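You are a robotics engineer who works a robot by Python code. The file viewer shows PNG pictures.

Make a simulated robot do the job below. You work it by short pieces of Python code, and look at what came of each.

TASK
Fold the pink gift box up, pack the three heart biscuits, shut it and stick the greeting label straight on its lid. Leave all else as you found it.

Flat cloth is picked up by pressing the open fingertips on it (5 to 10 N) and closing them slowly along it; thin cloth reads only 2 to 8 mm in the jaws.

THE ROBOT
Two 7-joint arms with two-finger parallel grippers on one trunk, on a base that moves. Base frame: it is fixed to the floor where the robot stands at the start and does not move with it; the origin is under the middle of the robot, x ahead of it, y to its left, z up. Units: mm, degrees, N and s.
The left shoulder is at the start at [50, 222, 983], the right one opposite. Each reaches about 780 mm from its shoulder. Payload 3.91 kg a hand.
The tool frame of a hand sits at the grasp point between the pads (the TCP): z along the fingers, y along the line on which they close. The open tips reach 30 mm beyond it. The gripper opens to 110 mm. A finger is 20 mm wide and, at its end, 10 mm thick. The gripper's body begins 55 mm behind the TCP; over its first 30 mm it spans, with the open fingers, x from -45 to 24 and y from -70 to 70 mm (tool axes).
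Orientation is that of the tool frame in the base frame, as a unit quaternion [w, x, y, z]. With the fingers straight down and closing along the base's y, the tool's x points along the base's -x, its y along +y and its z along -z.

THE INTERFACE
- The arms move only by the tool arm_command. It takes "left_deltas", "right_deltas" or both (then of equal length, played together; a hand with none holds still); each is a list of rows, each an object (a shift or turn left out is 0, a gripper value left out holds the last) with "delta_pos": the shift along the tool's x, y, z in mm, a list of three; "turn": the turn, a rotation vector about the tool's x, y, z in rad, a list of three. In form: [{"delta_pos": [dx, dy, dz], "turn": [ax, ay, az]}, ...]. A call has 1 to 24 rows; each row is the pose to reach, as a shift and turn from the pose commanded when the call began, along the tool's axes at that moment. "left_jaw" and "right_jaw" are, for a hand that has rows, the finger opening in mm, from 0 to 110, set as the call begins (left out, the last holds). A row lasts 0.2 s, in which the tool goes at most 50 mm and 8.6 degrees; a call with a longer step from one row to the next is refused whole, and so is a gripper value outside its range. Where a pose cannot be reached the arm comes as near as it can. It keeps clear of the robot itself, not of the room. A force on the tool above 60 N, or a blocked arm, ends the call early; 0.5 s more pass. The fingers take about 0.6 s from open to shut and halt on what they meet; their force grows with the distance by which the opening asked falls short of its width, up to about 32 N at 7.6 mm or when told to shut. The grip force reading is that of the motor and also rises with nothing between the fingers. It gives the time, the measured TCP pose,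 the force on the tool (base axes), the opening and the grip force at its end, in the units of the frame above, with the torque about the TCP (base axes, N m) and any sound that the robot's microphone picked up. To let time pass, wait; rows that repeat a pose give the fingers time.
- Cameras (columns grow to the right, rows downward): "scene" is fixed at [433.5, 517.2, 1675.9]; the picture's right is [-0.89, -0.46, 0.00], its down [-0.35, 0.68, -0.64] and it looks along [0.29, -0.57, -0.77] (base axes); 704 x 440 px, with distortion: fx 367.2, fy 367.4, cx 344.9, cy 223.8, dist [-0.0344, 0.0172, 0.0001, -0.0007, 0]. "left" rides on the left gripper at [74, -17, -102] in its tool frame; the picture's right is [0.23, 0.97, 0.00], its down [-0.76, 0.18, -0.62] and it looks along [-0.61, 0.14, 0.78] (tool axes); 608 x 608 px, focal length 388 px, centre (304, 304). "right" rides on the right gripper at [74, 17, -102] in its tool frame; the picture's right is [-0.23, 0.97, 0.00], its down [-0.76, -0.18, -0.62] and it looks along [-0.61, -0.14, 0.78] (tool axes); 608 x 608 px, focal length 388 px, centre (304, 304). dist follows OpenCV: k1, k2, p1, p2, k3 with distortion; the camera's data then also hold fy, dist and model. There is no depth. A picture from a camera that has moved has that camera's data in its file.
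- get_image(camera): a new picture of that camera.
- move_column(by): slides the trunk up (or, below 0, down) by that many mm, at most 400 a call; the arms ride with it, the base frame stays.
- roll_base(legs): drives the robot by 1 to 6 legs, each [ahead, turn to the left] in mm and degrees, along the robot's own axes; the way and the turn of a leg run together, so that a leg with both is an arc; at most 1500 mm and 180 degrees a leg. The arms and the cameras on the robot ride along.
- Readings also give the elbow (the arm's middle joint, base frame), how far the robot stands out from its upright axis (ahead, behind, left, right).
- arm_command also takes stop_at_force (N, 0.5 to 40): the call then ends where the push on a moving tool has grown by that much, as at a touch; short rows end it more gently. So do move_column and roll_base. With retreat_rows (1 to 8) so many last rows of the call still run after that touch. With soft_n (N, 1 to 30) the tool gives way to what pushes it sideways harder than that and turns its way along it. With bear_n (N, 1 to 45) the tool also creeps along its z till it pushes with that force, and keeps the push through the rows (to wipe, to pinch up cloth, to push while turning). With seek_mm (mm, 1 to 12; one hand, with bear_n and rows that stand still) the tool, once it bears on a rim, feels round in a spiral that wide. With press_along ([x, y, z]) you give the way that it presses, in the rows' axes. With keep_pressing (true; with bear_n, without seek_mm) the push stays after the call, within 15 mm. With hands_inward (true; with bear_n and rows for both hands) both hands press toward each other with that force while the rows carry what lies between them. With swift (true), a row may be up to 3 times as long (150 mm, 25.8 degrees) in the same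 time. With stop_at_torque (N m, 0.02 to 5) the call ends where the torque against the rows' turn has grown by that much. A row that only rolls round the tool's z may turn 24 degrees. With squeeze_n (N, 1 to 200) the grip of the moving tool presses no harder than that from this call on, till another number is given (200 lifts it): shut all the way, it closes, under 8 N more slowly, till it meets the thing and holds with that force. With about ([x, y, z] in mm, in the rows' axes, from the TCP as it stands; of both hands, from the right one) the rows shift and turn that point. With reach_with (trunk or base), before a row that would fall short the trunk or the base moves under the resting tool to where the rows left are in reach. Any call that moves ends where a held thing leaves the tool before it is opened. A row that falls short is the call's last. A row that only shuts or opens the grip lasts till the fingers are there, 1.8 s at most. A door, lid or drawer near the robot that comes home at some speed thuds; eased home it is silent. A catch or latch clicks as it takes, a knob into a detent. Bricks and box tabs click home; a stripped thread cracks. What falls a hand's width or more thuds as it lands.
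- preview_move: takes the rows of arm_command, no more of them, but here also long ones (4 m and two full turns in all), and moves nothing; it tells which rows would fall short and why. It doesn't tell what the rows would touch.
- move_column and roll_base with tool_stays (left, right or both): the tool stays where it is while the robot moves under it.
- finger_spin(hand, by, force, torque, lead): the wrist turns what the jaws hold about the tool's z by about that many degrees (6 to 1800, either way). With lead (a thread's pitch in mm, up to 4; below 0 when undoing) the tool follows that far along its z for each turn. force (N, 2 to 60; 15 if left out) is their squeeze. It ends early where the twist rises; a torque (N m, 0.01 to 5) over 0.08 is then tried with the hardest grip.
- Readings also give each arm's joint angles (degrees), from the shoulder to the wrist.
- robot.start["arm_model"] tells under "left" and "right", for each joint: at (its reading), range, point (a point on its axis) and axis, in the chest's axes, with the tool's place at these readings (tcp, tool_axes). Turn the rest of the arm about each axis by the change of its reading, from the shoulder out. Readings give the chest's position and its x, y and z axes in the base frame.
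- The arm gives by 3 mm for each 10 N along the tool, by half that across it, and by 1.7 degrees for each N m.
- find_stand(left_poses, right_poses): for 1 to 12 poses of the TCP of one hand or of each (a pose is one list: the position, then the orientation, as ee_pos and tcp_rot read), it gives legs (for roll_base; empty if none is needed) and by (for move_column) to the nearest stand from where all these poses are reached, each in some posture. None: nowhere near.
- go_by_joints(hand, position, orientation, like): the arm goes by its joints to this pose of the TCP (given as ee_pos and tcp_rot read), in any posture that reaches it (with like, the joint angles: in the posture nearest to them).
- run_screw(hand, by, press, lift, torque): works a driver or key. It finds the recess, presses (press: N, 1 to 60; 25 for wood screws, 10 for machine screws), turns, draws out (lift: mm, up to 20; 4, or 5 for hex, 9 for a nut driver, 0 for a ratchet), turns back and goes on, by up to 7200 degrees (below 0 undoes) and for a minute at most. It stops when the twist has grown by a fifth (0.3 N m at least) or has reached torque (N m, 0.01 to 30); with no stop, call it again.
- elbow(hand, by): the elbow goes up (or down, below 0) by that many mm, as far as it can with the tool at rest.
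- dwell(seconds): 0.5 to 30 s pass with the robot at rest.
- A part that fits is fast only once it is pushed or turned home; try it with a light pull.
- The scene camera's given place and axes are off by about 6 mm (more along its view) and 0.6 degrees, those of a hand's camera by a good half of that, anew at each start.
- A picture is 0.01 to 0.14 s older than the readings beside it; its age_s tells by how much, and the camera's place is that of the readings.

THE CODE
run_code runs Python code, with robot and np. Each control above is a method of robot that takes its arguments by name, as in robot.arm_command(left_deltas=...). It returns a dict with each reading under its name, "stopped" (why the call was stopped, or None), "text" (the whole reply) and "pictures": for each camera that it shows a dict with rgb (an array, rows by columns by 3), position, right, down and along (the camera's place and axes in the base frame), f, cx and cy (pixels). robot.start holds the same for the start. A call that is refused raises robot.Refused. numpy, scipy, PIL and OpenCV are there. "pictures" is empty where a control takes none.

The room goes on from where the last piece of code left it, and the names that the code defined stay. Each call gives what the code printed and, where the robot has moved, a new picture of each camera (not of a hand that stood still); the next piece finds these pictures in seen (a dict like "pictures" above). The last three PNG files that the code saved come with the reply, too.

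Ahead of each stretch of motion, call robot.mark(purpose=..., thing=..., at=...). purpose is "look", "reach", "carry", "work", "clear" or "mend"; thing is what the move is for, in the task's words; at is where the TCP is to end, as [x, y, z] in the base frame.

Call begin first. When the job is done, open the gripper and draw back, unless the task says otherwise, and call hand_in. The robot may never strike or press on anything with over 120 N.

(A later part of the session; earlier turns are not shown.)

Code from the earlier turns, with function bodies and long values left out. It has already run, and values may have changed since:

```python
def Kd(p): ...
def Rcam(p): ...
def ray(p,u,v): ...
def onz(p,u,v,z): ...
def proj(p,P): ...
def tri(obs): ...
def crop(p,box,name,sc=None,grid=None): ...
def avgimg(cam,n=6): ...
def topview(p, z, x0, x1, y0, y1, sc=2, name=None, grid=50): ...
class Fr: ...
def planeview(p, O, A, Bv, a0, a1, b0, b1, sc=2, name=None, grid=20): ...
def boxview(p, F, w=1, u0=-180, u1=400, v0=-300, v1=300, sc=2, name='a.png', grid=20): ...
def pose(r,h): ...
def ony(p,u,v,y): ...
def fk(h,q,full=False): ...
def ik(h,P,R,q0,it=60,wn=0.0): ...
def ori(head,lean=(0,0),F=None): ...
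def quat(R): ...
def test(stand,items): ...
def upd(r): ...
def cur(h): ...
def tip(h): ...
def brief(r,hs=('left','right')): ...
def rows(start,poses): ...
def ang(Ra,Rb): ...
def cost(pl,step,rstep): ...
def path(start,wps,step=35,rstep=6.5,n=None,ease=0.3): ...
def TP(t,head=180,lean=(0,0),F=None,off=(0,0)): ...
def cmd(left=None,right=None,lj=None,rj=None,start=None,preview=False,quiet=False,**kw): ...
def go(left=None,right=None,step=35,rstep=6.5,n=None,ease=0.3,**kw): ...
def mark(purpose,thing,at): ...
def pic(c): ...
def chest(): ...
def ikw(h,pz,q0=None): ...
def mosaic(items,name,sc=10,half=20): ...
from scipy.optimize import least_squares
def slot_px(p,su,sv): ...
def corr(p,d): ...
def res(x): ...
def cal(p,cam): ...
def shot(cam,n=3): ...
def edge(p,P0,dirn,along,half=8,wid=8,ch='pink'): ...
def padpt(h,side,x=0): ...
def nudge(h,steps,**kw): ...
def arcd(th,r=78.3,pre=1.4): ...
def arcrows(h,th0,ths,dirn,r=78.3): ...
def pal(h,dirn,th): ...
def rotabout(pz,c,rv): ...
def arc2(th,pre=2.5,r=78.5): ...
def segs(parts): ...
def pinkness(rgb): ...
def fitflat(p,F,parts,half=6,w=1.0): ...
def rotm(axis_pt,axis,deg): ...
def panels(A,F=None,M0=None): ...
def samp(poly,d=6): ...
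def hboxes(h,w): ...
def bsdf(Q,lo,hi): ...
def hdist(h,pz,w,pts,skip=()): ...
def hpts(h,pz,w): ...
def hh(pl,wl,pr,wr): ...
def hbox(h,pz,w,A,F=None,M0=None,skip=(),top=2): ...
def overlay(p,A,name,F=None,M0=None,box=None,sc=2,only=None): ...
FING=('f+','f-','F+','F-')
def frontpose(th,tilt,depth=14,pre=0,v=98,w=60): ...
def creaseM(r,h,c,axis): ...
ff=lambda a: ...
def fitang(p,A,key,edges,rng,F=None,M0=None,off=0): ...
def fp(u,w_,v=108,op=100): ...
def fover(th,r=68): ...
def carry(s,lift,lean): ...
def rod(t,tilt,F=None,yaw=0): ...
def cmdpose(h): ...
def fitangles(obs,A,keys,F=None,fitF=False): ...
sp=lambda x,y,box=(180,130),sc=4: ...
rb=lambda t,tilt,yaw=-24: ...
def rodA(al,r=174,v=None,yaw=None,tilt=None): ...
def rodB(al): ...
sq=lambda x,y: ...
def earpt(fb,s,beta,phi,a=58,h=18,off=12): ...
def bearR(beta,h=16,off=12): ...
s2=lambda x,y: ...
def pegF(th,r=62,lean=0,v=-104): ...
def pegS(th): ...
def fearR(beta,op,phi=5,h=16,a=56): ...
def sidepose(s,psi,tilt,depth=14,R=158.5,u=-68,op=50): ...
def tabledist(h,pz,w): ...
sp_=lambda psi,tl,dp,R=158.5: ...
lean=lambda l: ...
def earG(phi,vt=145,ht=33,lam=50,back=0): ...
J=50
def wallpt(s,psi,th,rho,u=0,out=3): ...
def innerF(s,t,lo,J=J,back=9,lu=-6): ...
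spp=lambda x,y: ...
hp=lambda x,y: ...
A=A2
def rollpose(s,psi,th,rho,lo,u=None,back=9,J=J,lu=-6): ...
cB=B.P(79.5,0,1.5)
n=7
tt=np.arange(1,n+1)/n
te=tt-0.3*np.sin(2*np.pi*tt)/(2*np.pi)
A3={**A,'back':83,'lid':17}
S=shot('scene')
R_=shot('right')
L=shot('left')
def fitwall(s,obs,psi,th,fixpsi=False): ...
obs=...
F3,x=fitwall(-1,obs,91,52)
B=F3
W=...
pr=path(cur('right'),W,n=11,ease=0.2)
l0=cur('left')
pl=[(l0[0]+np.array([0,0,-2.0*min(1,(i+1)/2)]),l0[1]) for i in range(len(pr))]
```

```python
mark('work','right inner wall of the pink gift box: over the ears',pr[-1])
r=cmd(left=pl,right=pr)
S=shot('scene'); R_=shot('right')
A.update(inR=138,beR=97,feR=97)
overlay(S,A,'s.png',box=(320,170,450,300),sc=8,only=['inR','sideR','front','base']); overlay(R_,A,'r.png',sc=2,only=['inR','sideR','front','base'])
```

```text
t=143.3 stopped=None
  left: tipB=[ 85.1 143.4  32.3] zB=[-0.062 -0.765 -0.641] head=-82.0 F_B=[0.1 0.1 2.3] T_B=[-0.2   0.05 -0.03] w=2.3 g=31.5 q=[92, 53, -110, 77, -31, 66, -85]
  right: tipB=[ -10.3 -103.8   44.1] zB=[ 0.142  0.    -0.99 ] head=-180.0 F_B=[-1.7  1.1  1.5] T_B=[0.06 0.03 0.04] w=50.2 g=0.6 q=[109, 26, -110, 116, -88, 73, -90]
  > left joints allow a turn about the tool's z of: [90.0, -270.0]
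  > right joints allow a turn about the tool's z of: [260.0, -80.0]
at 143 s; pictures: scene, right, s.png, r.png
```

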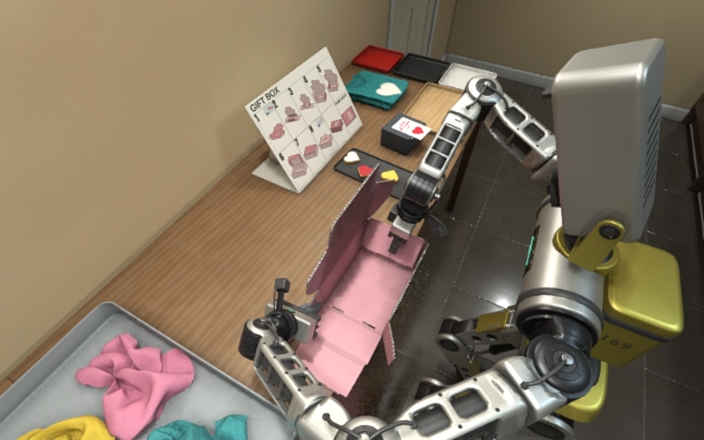

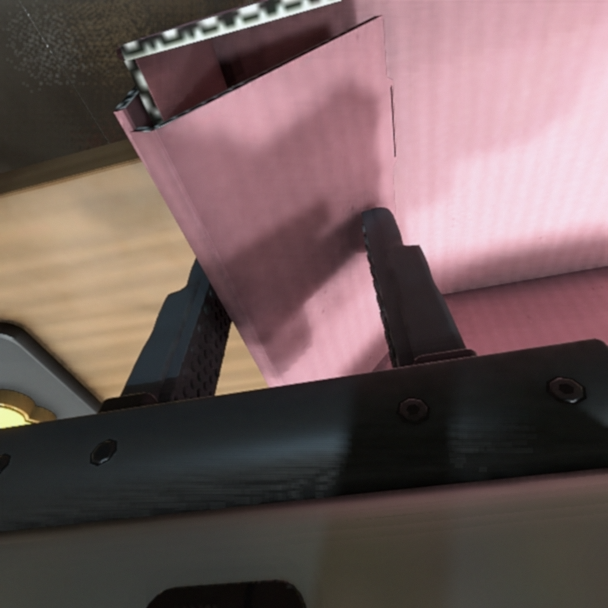

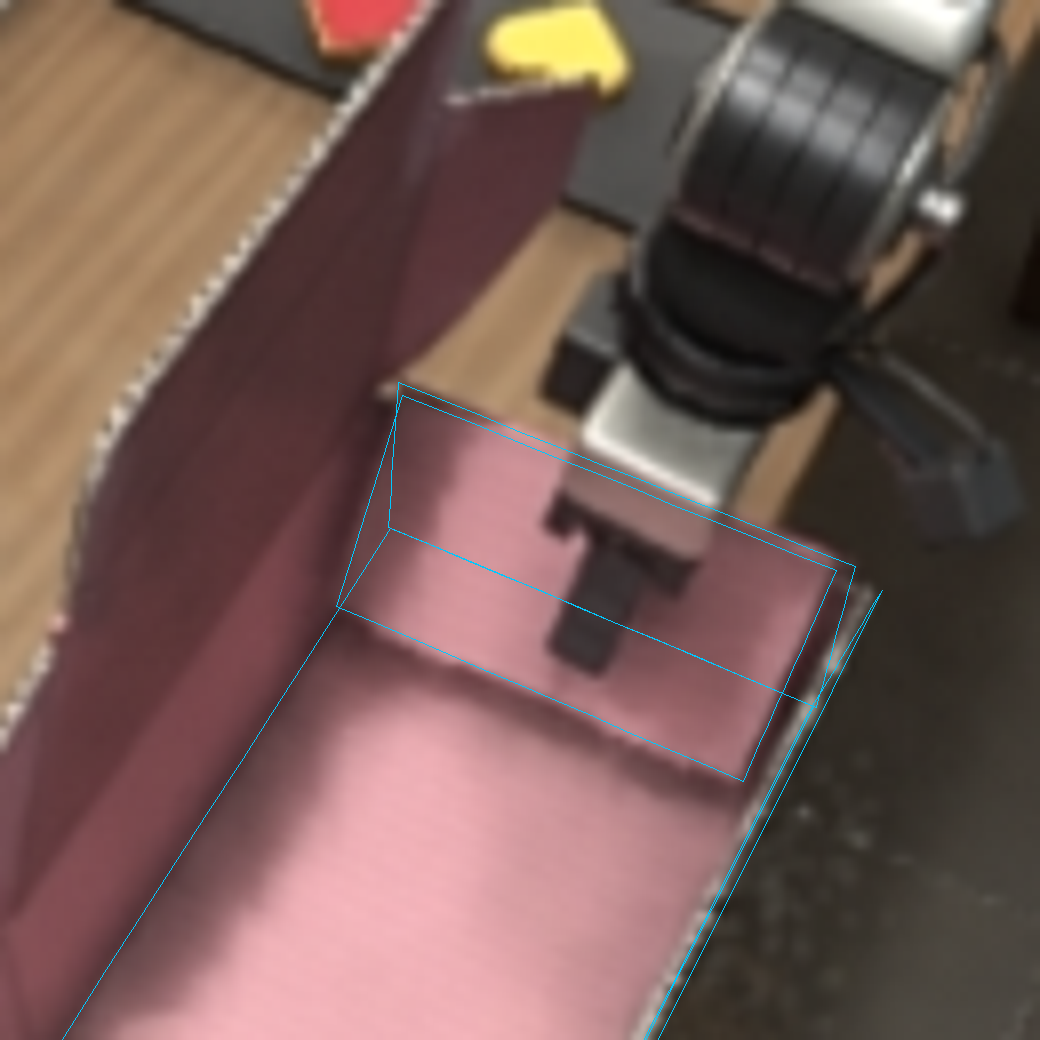

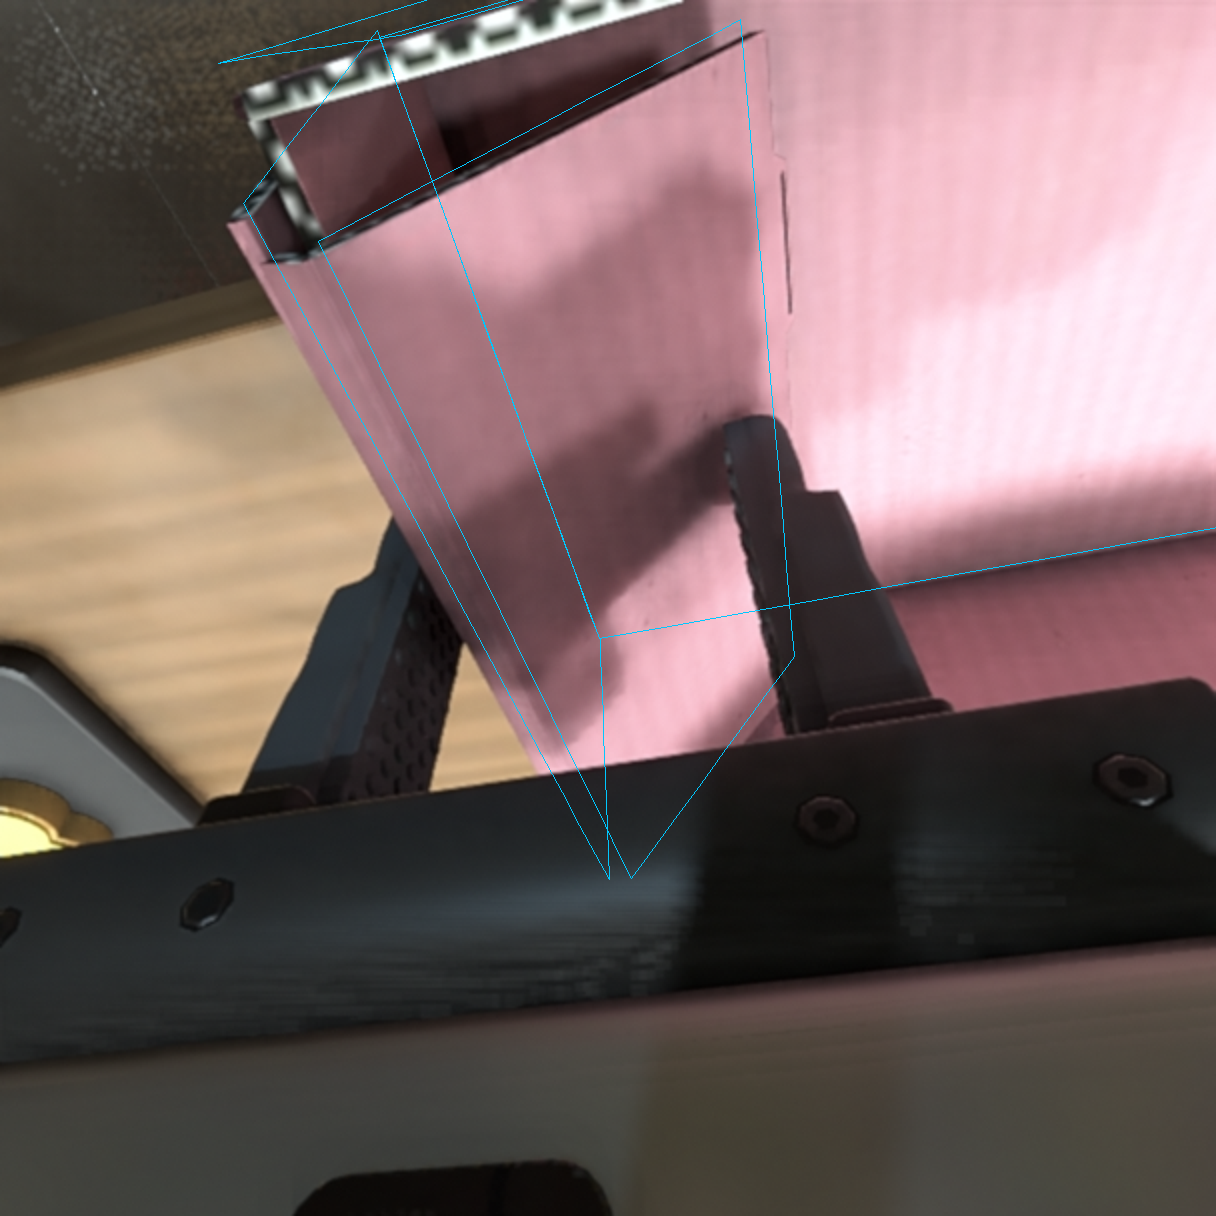

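```python
PW=lambda v,w,u=-10:TP((u,v,w),180,(-8,0))
pr=[PW(-111,36),PW(-117,29),PW(-120,26),PW(-120.3,25.5)]
mark('work','right inner wall of the pink gift box: press out against the ears',pr[-1])
r=cmd(right=pr,rj=0,squeeze_n=7)
print(r['text'][-600:])
S=shot('scene'); R_=shot('right')
A.update(inR=180,beR=90,feR=90)
overlay(S,A,'s.png',box=(320,170,450,300),sc=8,only=['inR','sideR','front','base']); overlay(R_,A,'r.png',sc=2,only=['inR','sideR','front','base'])
```

```text
t=145.4 stopped=None
  left: tipB=[ 85.  142.9  32.2] zB=[-0.067 -0.767 -0.639] head=-82.2 F_B=[-0.9 -1.4  4.8] T_B=[-0.12  0.09 -0.07] w=2.3 g=31.9 q=[92, 52, -110, 77, -31, 66, -85]
  right: tipB=[  -9.8 -119.5   23. ] zB=[ 0.138 -0.002 -0.99 ] head=179.9 F_B=[ 1.   2.7 -0.2] T_B=[ 0.06 -0.06 -0.02] w=36.8 g=1.1 q=[107, 28, -112, 117, -91, 71, -91]
  > right joints allow a turn about the tool's z of: [260.0, -80.0]
6.4, -76.4, 904.4]
right_tcp_rot: [0.069, 0.015, 0.998, -0.002]
right_ft_force: [1.1, 2.7, -0.2]
right_torque: [0.06, -0.06, -0.02]
right_grip_width: 36.8
right_gripper_force: 1.1
right_joint angles: [106.7, 27.9, -111.8, 117.0, -91.1, 71.2, -90.7]
right_elbow: [504.6, -346.1, 1183.6]
right joints allow a turn about the tool's z of: [260.0, -80.0]
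trunk travel left (down, up): [-354.0, 128.0]
robot x, y, heading: [195.0, -0.2, -0.0]
stands out: [556.0, 293.0, 512.0, 411.0]
chest position: [194.6, -0.8, 1111.5]
chest axes: [[1.0, -0.0023, 0.0004], [0.0023, 1.0, -0.0001], [-0.0004, 0.0001, 1.0]]
at 147 s; pictures: scene, right, s.png, r.png
```

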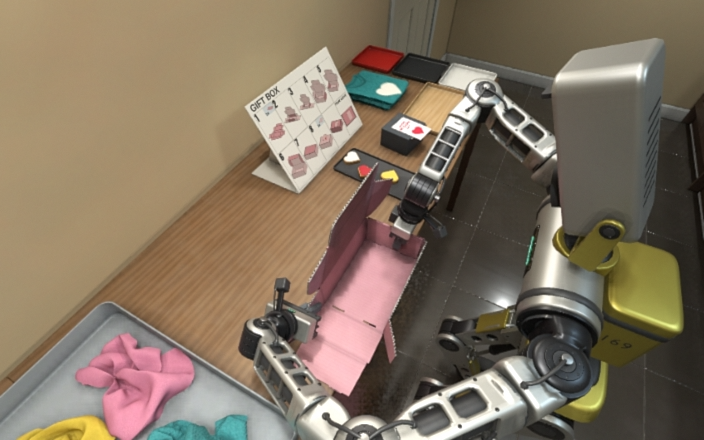

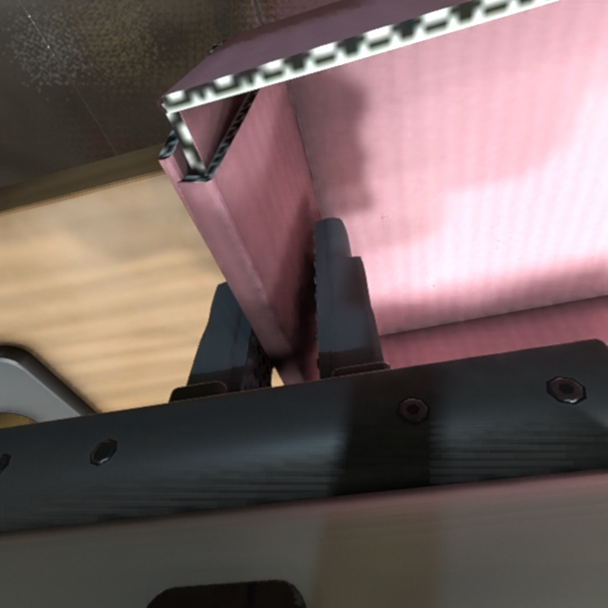

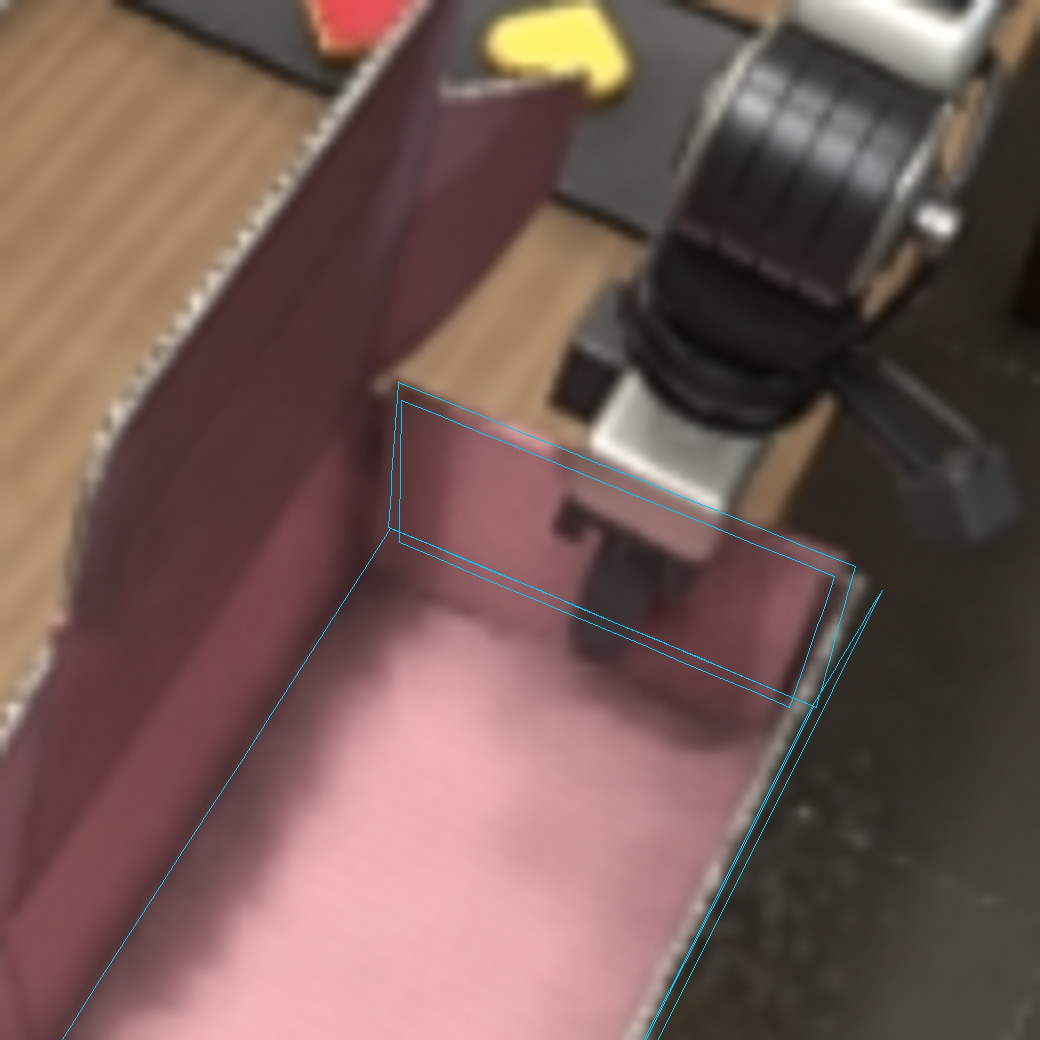

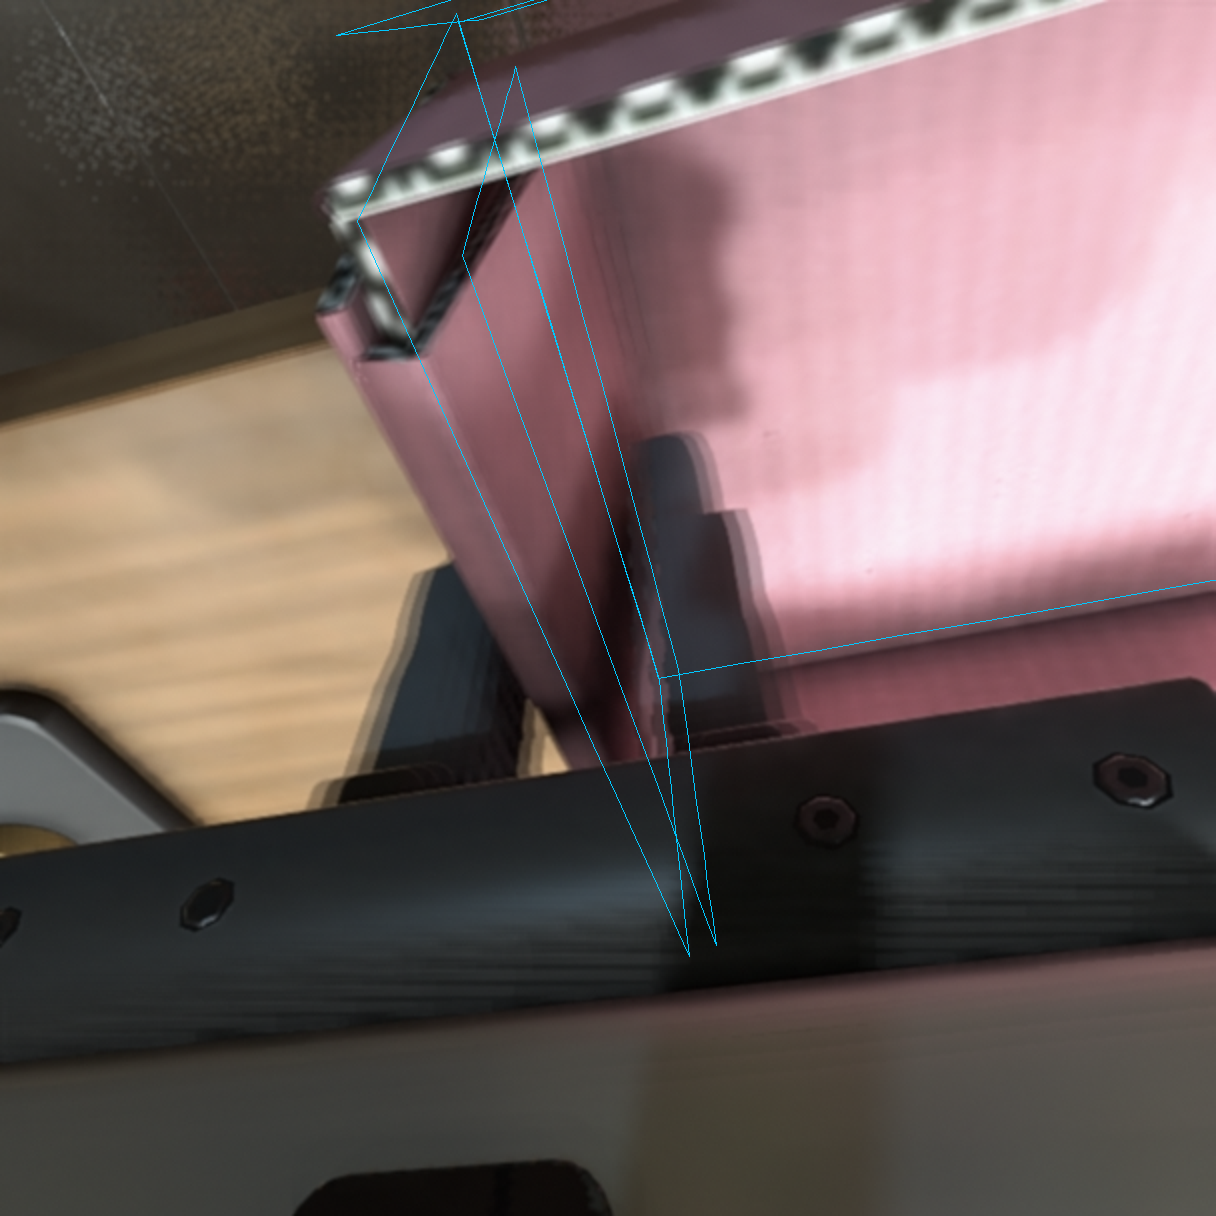

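```python
r=cmd(right=[cur('right')],rj=0,squeeze_n=200)
print([l for l in r['text'].split('\n') if 'sound' in l.lower() or 'click' in l.lower()], [k for k in r.keys() if 'sound' in k or 'hear' in k])
S=shot('scene'); R_=shot('right')
crop(S,(320,170,450,300),'s.png',8); crop(R_,(100,30,450,400),'r.png',3)
```

```text
t=147.7 stopped=None
  left: tipB=[ 84.5 144.3  31.1] zB=[-0.063 -0.765 -0.641] head=-82.3 F_B=[ 0.3 -0.2  4. ] T_B=[-0.02  0.04 -0.03] w=2.3 g=32.2 q=[92, 52, -110, 77, -31, 66, -85]
  right: tipB=[ -10.1 -120.6   23.3] zB=[ 0.138  0.    -0.99 ] head=-180.0 F_B=[-1.1 -0.6  0. ] T_B=[-0.14 -0.02  0.13] w=8.4 g=32.2 q=[107, 28, -112, 117, -91, 71, -91]
  > right joints allow a turn about the tool's z of: [260.0, -80.0]
[] []
at 148 s; pictures: scene, right, s.png, r.png
```

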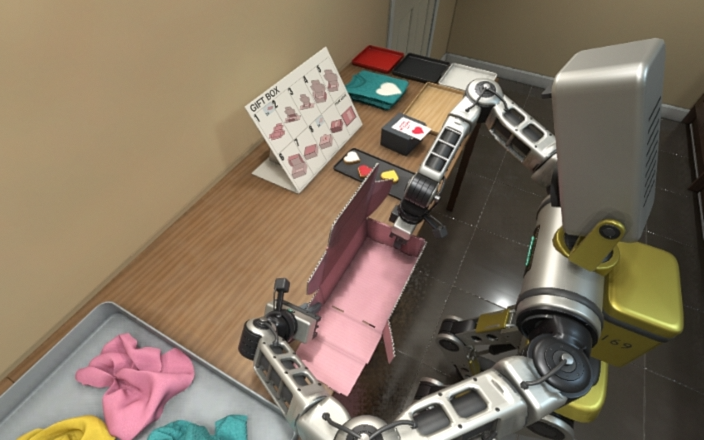

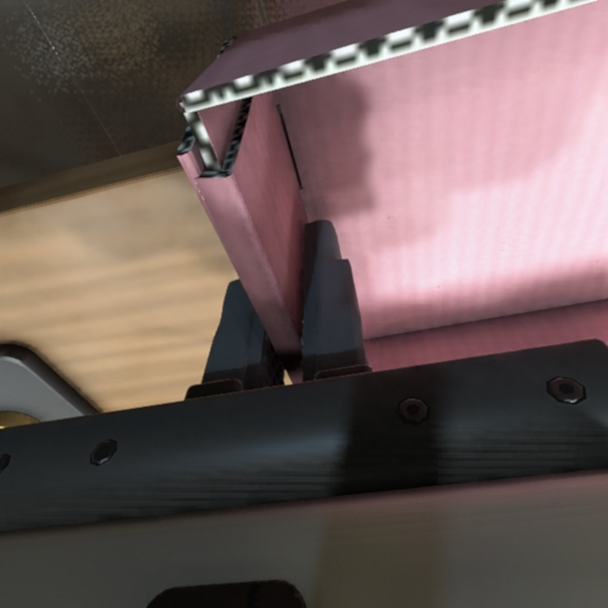

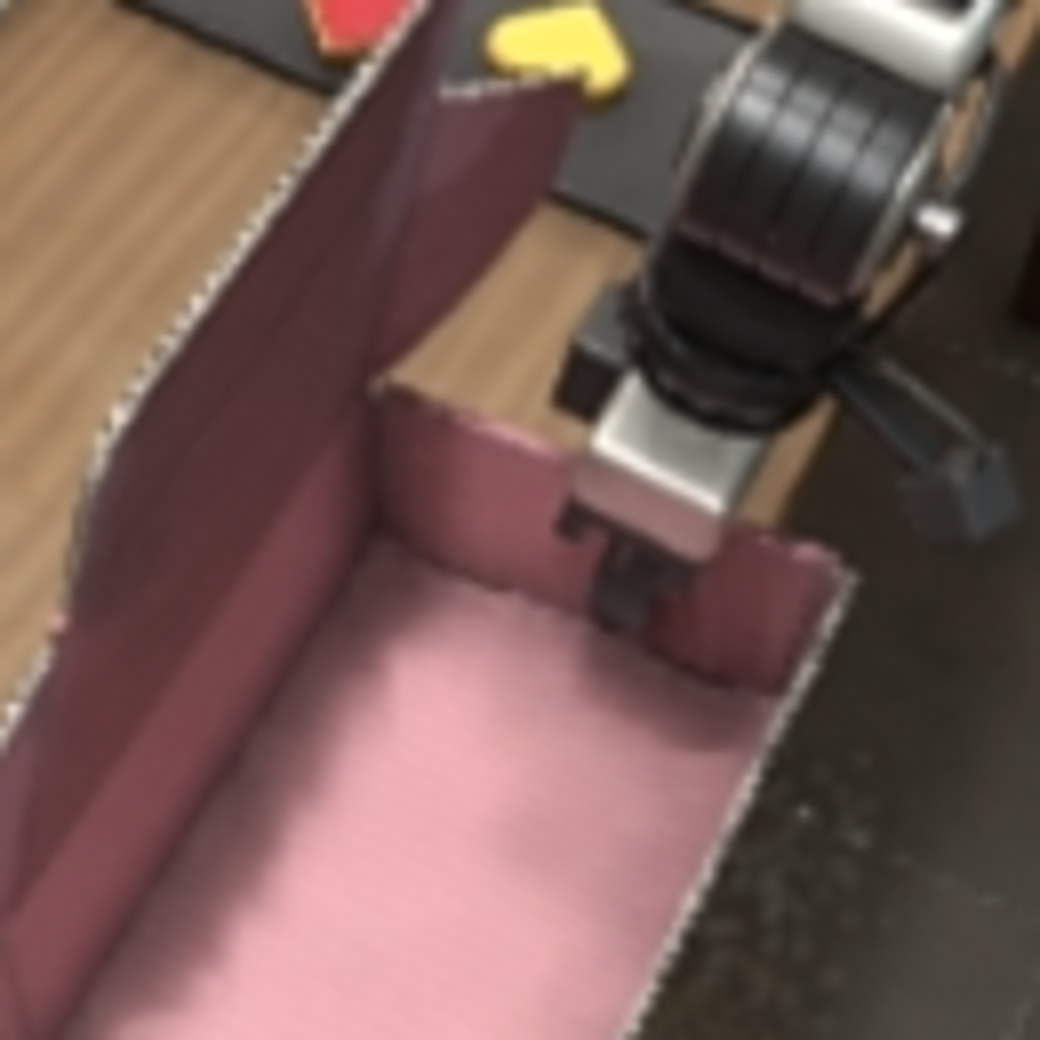

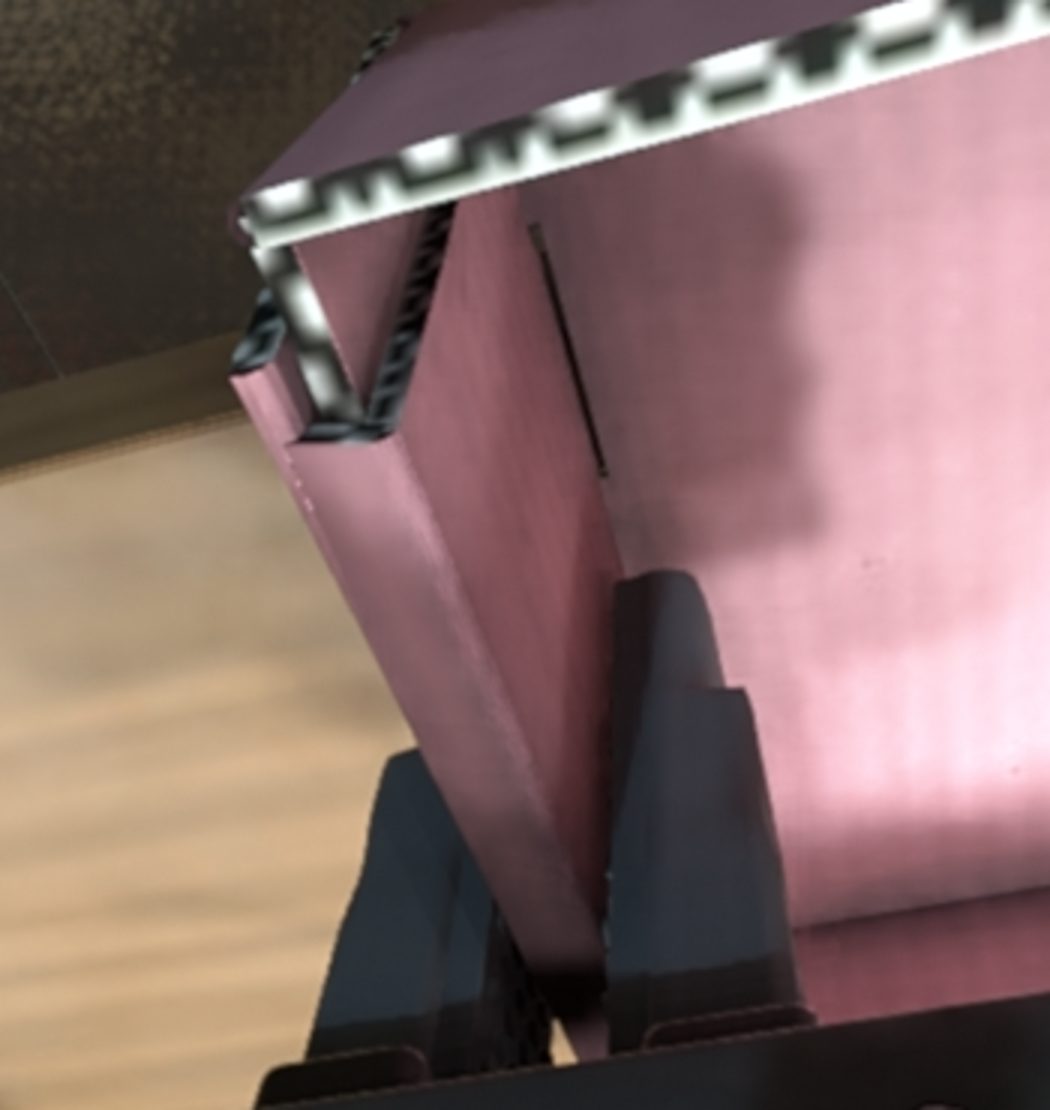

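```python
print(r['text']); print(r.keys())
R_=shot('right',8)
p=dict(R_); p['rgb']=(255*(np.clip(R_['rgb']/255.,0,1)**0.8)).astype(np.uint8)
crop(p,(240,80,340,230),'r.png',8); crop(p,(160,80,270,220),'r2.png',8)
```

```text
time: 147.7
left_ee_pos: [684.9, 207.3, 902.0]
left_tcp_rot: [0.335, 0.65, -0.631, 0.26]
left_ft_force: [0.3, -0.2, 4.0]
left_mean force: [0.03, -0.71, 3.74]
left_torque: [-0.02, 0.04, -0.03]
left_grip_width: 2.3
left_gripper_force: 32.2
left_joint angles: [91.5, 52.5, -109.7, 77.1, -31.1, 65.6, -85.2]
left_elbow: [441.5, 446.4, 1111.1]
right_ee_pos: [576.1, -77.6, 904.7]
right_tcp_rot: [0.069, 0.014, 0.997, -0.001]
right_ft_force: [-1.1, -0.6, 0.0]
right_mean force: [-0.41, 0.3, 0.01]
right_torque: [-0.14, -0.02, 0.13]
right_grip_width: 8.4
right_gripper_force: 32.2
right_joint angles: [106.6, 28.4, -111.7, 117.2, -91.3, 71.1, -90.9]
right_elbow: [504.5, -345.6, 1182.1]
right joints allow a turn about the tool's z of: [260.0, -80.0]
trunk travel left (down, up): [-354.0, 128.0]
robot x, y, heading: [195.0, -0.2, -0.0]
stands out: [556.0, 293.0, 512.0, 413.0]
chest position: [194.6, -1.1, 1111.5]
chest axes: [[1.0, -0.0024, 0.0004], [0.0024, 1.0, 0.0002], [-0.0004, -0.0002, 1.0]]
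dict_keys(['stopped', 'text', 'time', 'left_ee_pos', 'left_tcp_rot', 'left_ft_force', 'left_mean force', 'left_torque', 'left_grip_width', 'left_gripper_force', 'left_joint angles', 'left_elbow', 'right_ee_pos', 'right_tcp_rot', 'right_ft_force', 'right_mean force', 'right_torque', 'right_grip_width', 'right_gripper_force', 'right_joint angles', 'right_elbow', "right joints allow a turn about the tool's z of", 'trunk travel left (down, up)', 'robot x, y, heading', 'stands out', 'chest position', 'chest axes', 'pictures'])
at 148 s; pictures: r.png, r2.png
```

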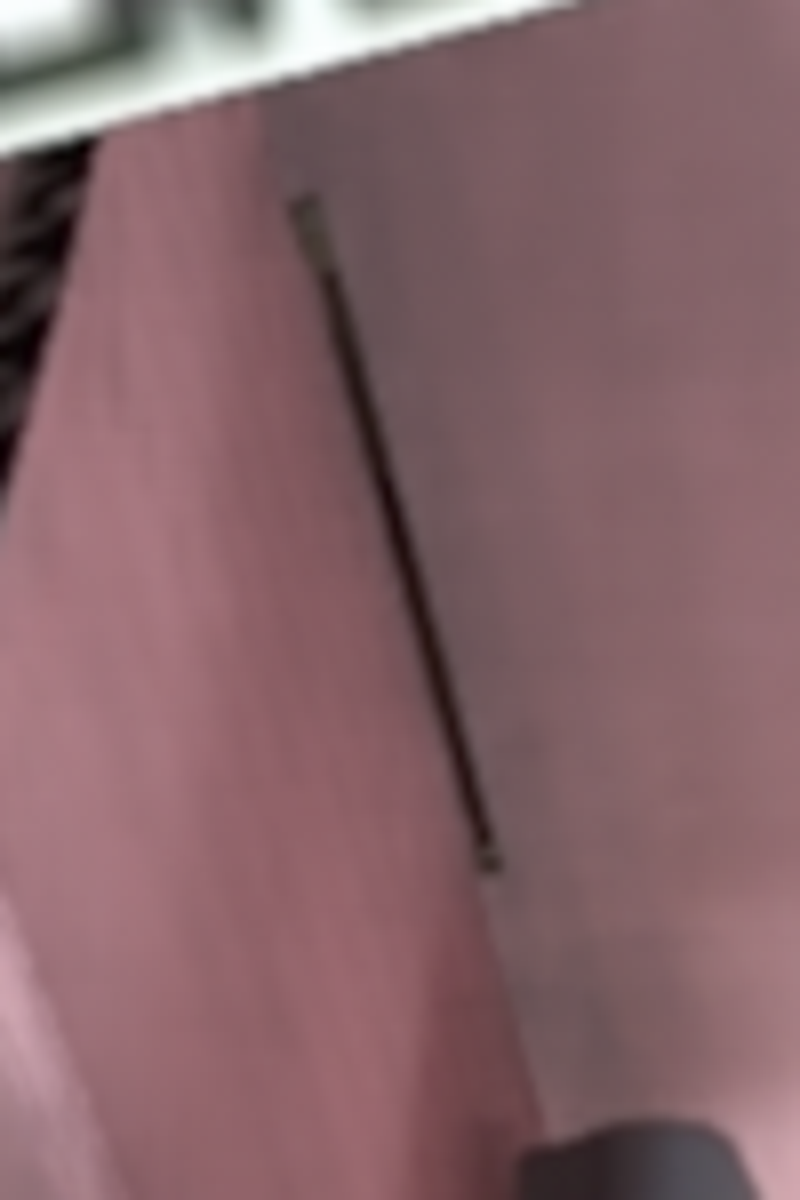

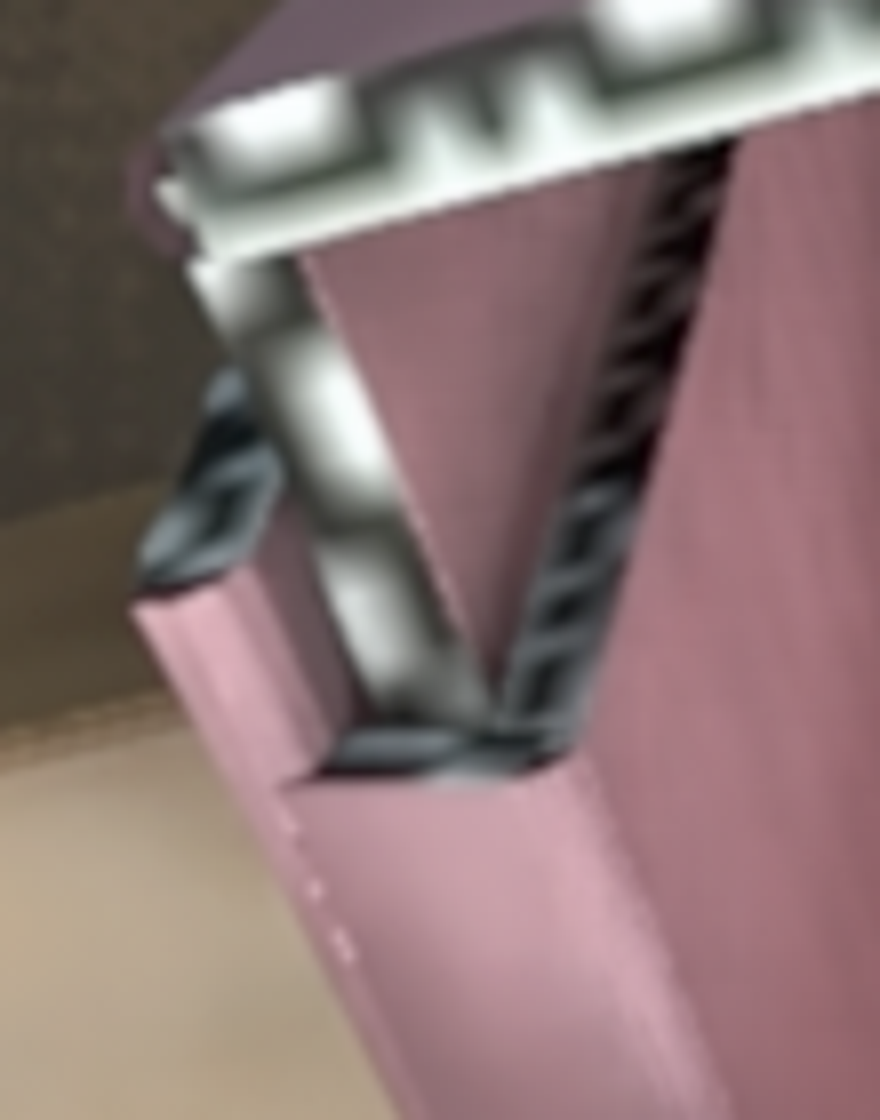

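```python
mark('work','right inner wall of the pink gift box: press down till its tabs click',PW(-120.3,12))
r=nudge('right',[(0,0,-3),(0,0,-6.5),(0,0,-10),(0,0,-13)],rj=0,squeeze_n=10,stop_at_force=32)
R_=shot('right',4)
p=dict(R_); p['rgb']=(255*(np.clip(R_['rgb']/255.,0,1)**0.8)).astype(np.uint8)
crop(p,(100,30,450,400),'r.png',3)
```

```text
t=148.8 stopped=None
  left: tipB=[ 84.3 144.4  31.1] zB=[-0.06  -0.764 -0.643] head=-82.4 F_B=[ 0.5 -0.6  4. ] T_B=[-0.23 -0.06  0.01] w=2.3 g=32.0 q=[92, 52, -110, 77, -31, 65, -85]
  right: tipB=[  -9.8 -122.    16.8] zB=[ 0.15  -0.001 -0.989] head=-179.6 F_B=[ 0.9 -3.1 13.2] T_B=[-0.05 -0.04  0.12] w=9.1 g=11.2 q=[106, 28, -112, 117, -93, 71, -90]
  > right joints allow a turn about the tool's z of: [260.0, -80.0]
at 149 s; pictures: scene, right, r.png
```

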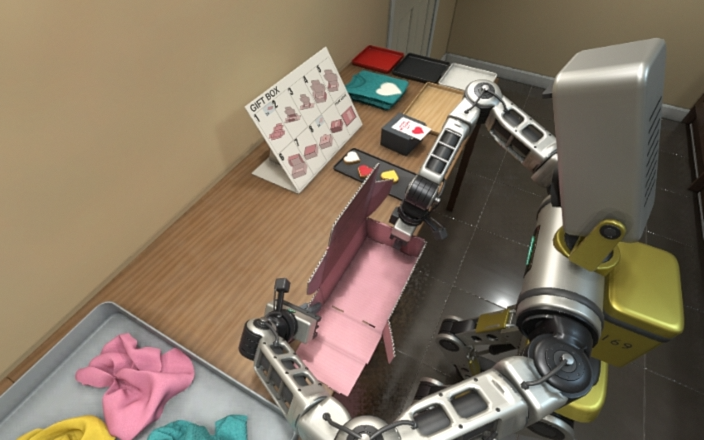

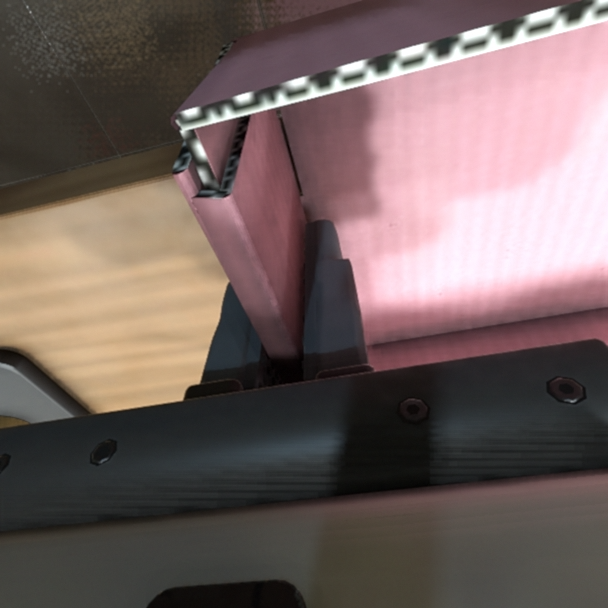

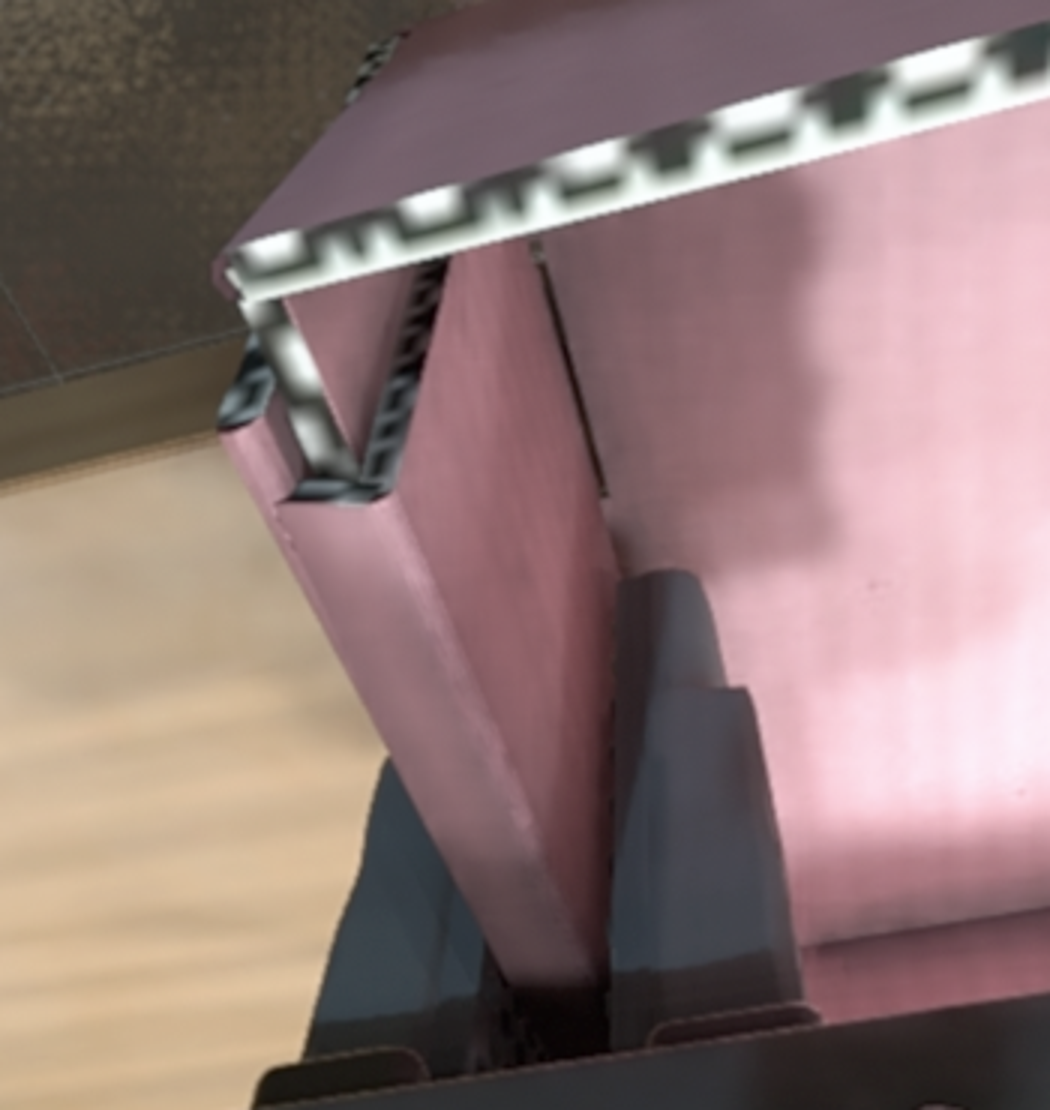

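```python
R_=shot('right',8)
p=dict(R_); p['rgb']=(255*(np.clip(R_['rgb']/255.,0,1)**0.8)).astype(np.uint8)
crop(p,(160,100,260,220),'r.png',10,grid=10); crop(p,(250,95,330,225),'r2.png',9,grid=10)
print(B.inv(R_['position']))
```

```text
[-101.37434379 -102.86564863  132.98490345]
at 149 s; pictures: r.png, r2.png
```

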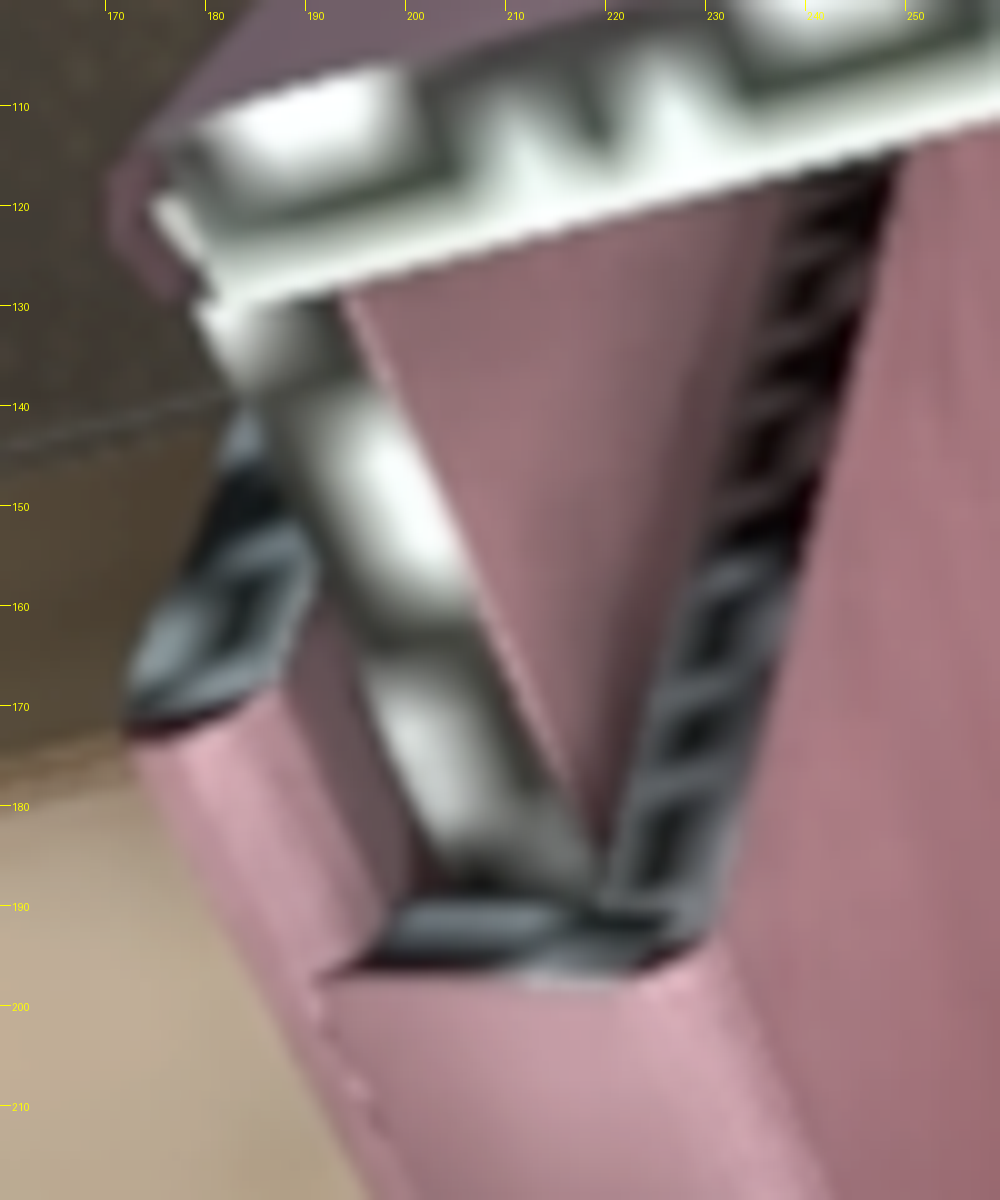

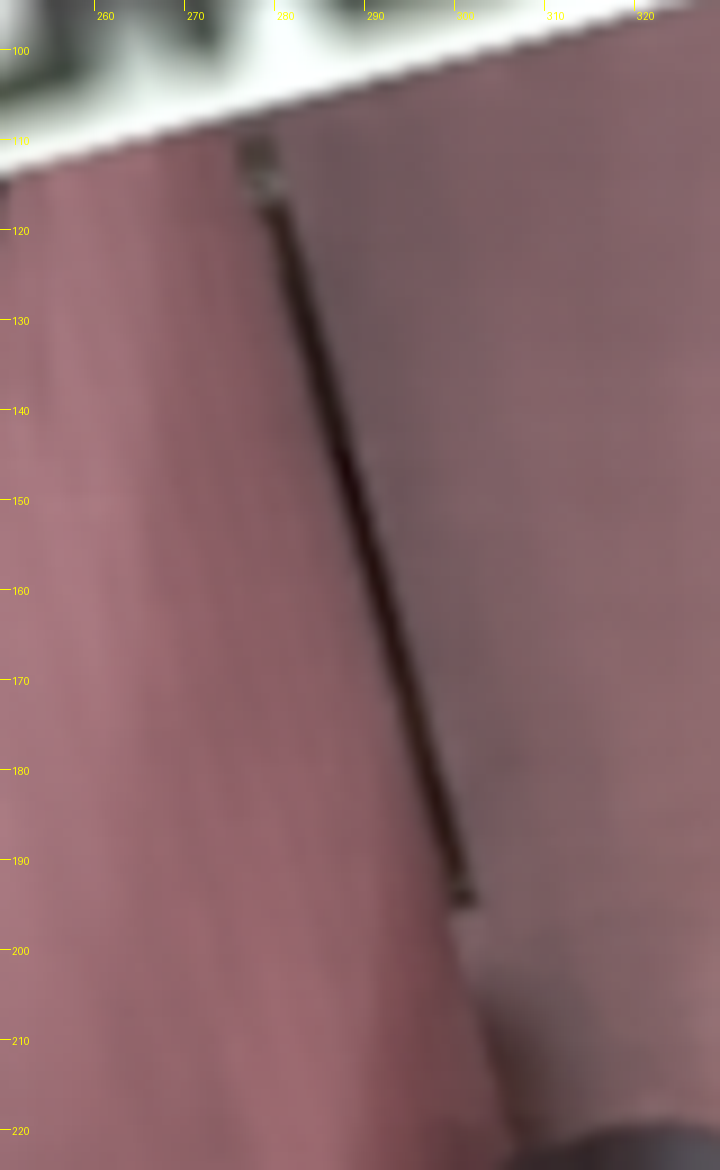

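```python
def onplane(p,uv,axis,val,F=None):
    F=F or B; o=B.inv(p['position']); P=onz(p,uv,800.); P=np.array(P).reshape(-1)[:3]; d=F.inv(P)-o; return o+d*(val-o[axis])/d[axis]
for u0 in (-72,-74,-76.7):
    print('u',u0)
    for n,uv in (('spine under out',(198.5,189)),('spine under in',(220,190)),('spine top out',(191,197)),('spine top in',(224,197.5)),('inner face top',(231,192.5))):
        print(' ',n,onplane(R_,uv,0,u0).round(1))
    for n,uv in (('outer top out',(171.5,172.5)),('outer top in',(187,168))): print(' ',n,onplane(R_,uv,0,u0-4.3).round(1))
for n,uv in (('slot front in',(280,109.5)),('slot front out',(276,110.5)),('slot back in',(302.5,195)),('slot back out',(299.5,195.5)),('mid in',(291,153)),('mid out',(288,154))): print(n,onplane(R_,uv,2,1.5).round(1))
for n,uv in (('front top in L',(260,111.5)),('front top in R',(182,130))): print(n,onplane(R_,uv,2,79).round(1))
```

```text
u -72
Traceback (most recent call last):
  File "code98", line 6, in <module>
    print(' ',n,onplane(R_,uv,0,u0).round(1))
                ~~~~~~~^^^^^^^^^^^^
  File "code98", line 2, in onplane
    F=F or B; o=B.inv(p['position']); P=onz(p,uv,800.); P=np.array(P).reshape(-1)[:3]; d=F.inv(P)-o; return o+d*(val-o[axis])/d[axis]
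                                        ~~~^^^^^^^^^^^
TypeError: onz() missing 1 required positional argument: 'z'
at 149 s; pictures: none, as the robot has not moved
```

```python
def onplane(p,uv,axis,val,F=None):
    F=F or B; o=F.inv(p['position']); d=F.R.T@ray(p,uv[0],uv[1]); return o+d*(val-o[axis])/d[axis]
for u0 in (-72,-74,-76.7):
    print('u',u0)
    for n,uv in (('spine under out',(198.5,189)),('spine under in',(220,190)),('spine top out',(191,197)),('spine top in',(224,197.5)),('inner face top',(231,192.5))):
        print(' ',n,onplane(R_,uv,0,u0).round(1))
    for n,uv in (('outer top out',(171.5,172.5)),('outer top in',(187,168))): print(' ',n,onplane(R_,uv,0,u0-4.3).round(1))
for n,uv in (('slot front in',(280,109.5)),('slot front out',(276,110.5)),('slot back in',(302.5,195)),('slot back out',(299.5,195.5)),('mid in',(291,153)),('mid out',(288,154))): print(n,onplane(R_,uv,2,1.5).round(1))
for n,uv in (('front top in L',(260,111.5)),('front top in R',(182,130))): print(n,onplane(R_,uv,2,79).round(1))
```

```text
u -72
  spine under out [ -72.  -125.1   75.5]
  spine under in [ -72.  -121.1   77.4]
  spine top out [ -72.  -126.    77.5]
  spine top in [ -72.  -120.2   80. ]
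  inner face top [ -72.  -119.1   78.9]
  outer top out [ -76.3 -127.4   76.8]
  outer top in [ -76.3 -124.9   76.6]
u -74
  spine under out [ -74.  -123.6   79.4]
  spine under in [ -74.  -119.9   81.2]
  spine top out [ -74.  -124.4   81.3]
  spine top in [ -74.  -119.    83.6]
  inner face top [ -74.  -118.    82.6]
  outer top out [ -78.3 -125.4   81.3]
  outer top in [ -78.3 -123.1   81.1]
u -76.7
  spine under out [ -76.7 -121.5   84.7]
  spine under in [ -76.7 -118.2   86.3]
  spine top out [ -76.7 -122.3   86.4]
  spine top in [ -76.7 -117.4   88.4]
  inner face top [ -76.7 -116.5   87.6]
  outer top out [ -81.  -122.8   87.4]
  outer top in [ -81.  -120.7   87.2]
slot front in [ -54.4 -116.6    1.5]
slot front out [ -54.4 -117.9    1.5]
slot back in [ -22.4 -116.5    1.5]
slot back out [ -22.4 -117.6    1.5]
mid in [ -39.5 -116.7    1.5]
mid out [ -39.4 -117.8    1.5]
front top in L [ -82.5 -111.1   79. ]
front top in R [ -82.6 -122.2   79. ]
at 149 s; pictures: none, as the robot has not moved
```

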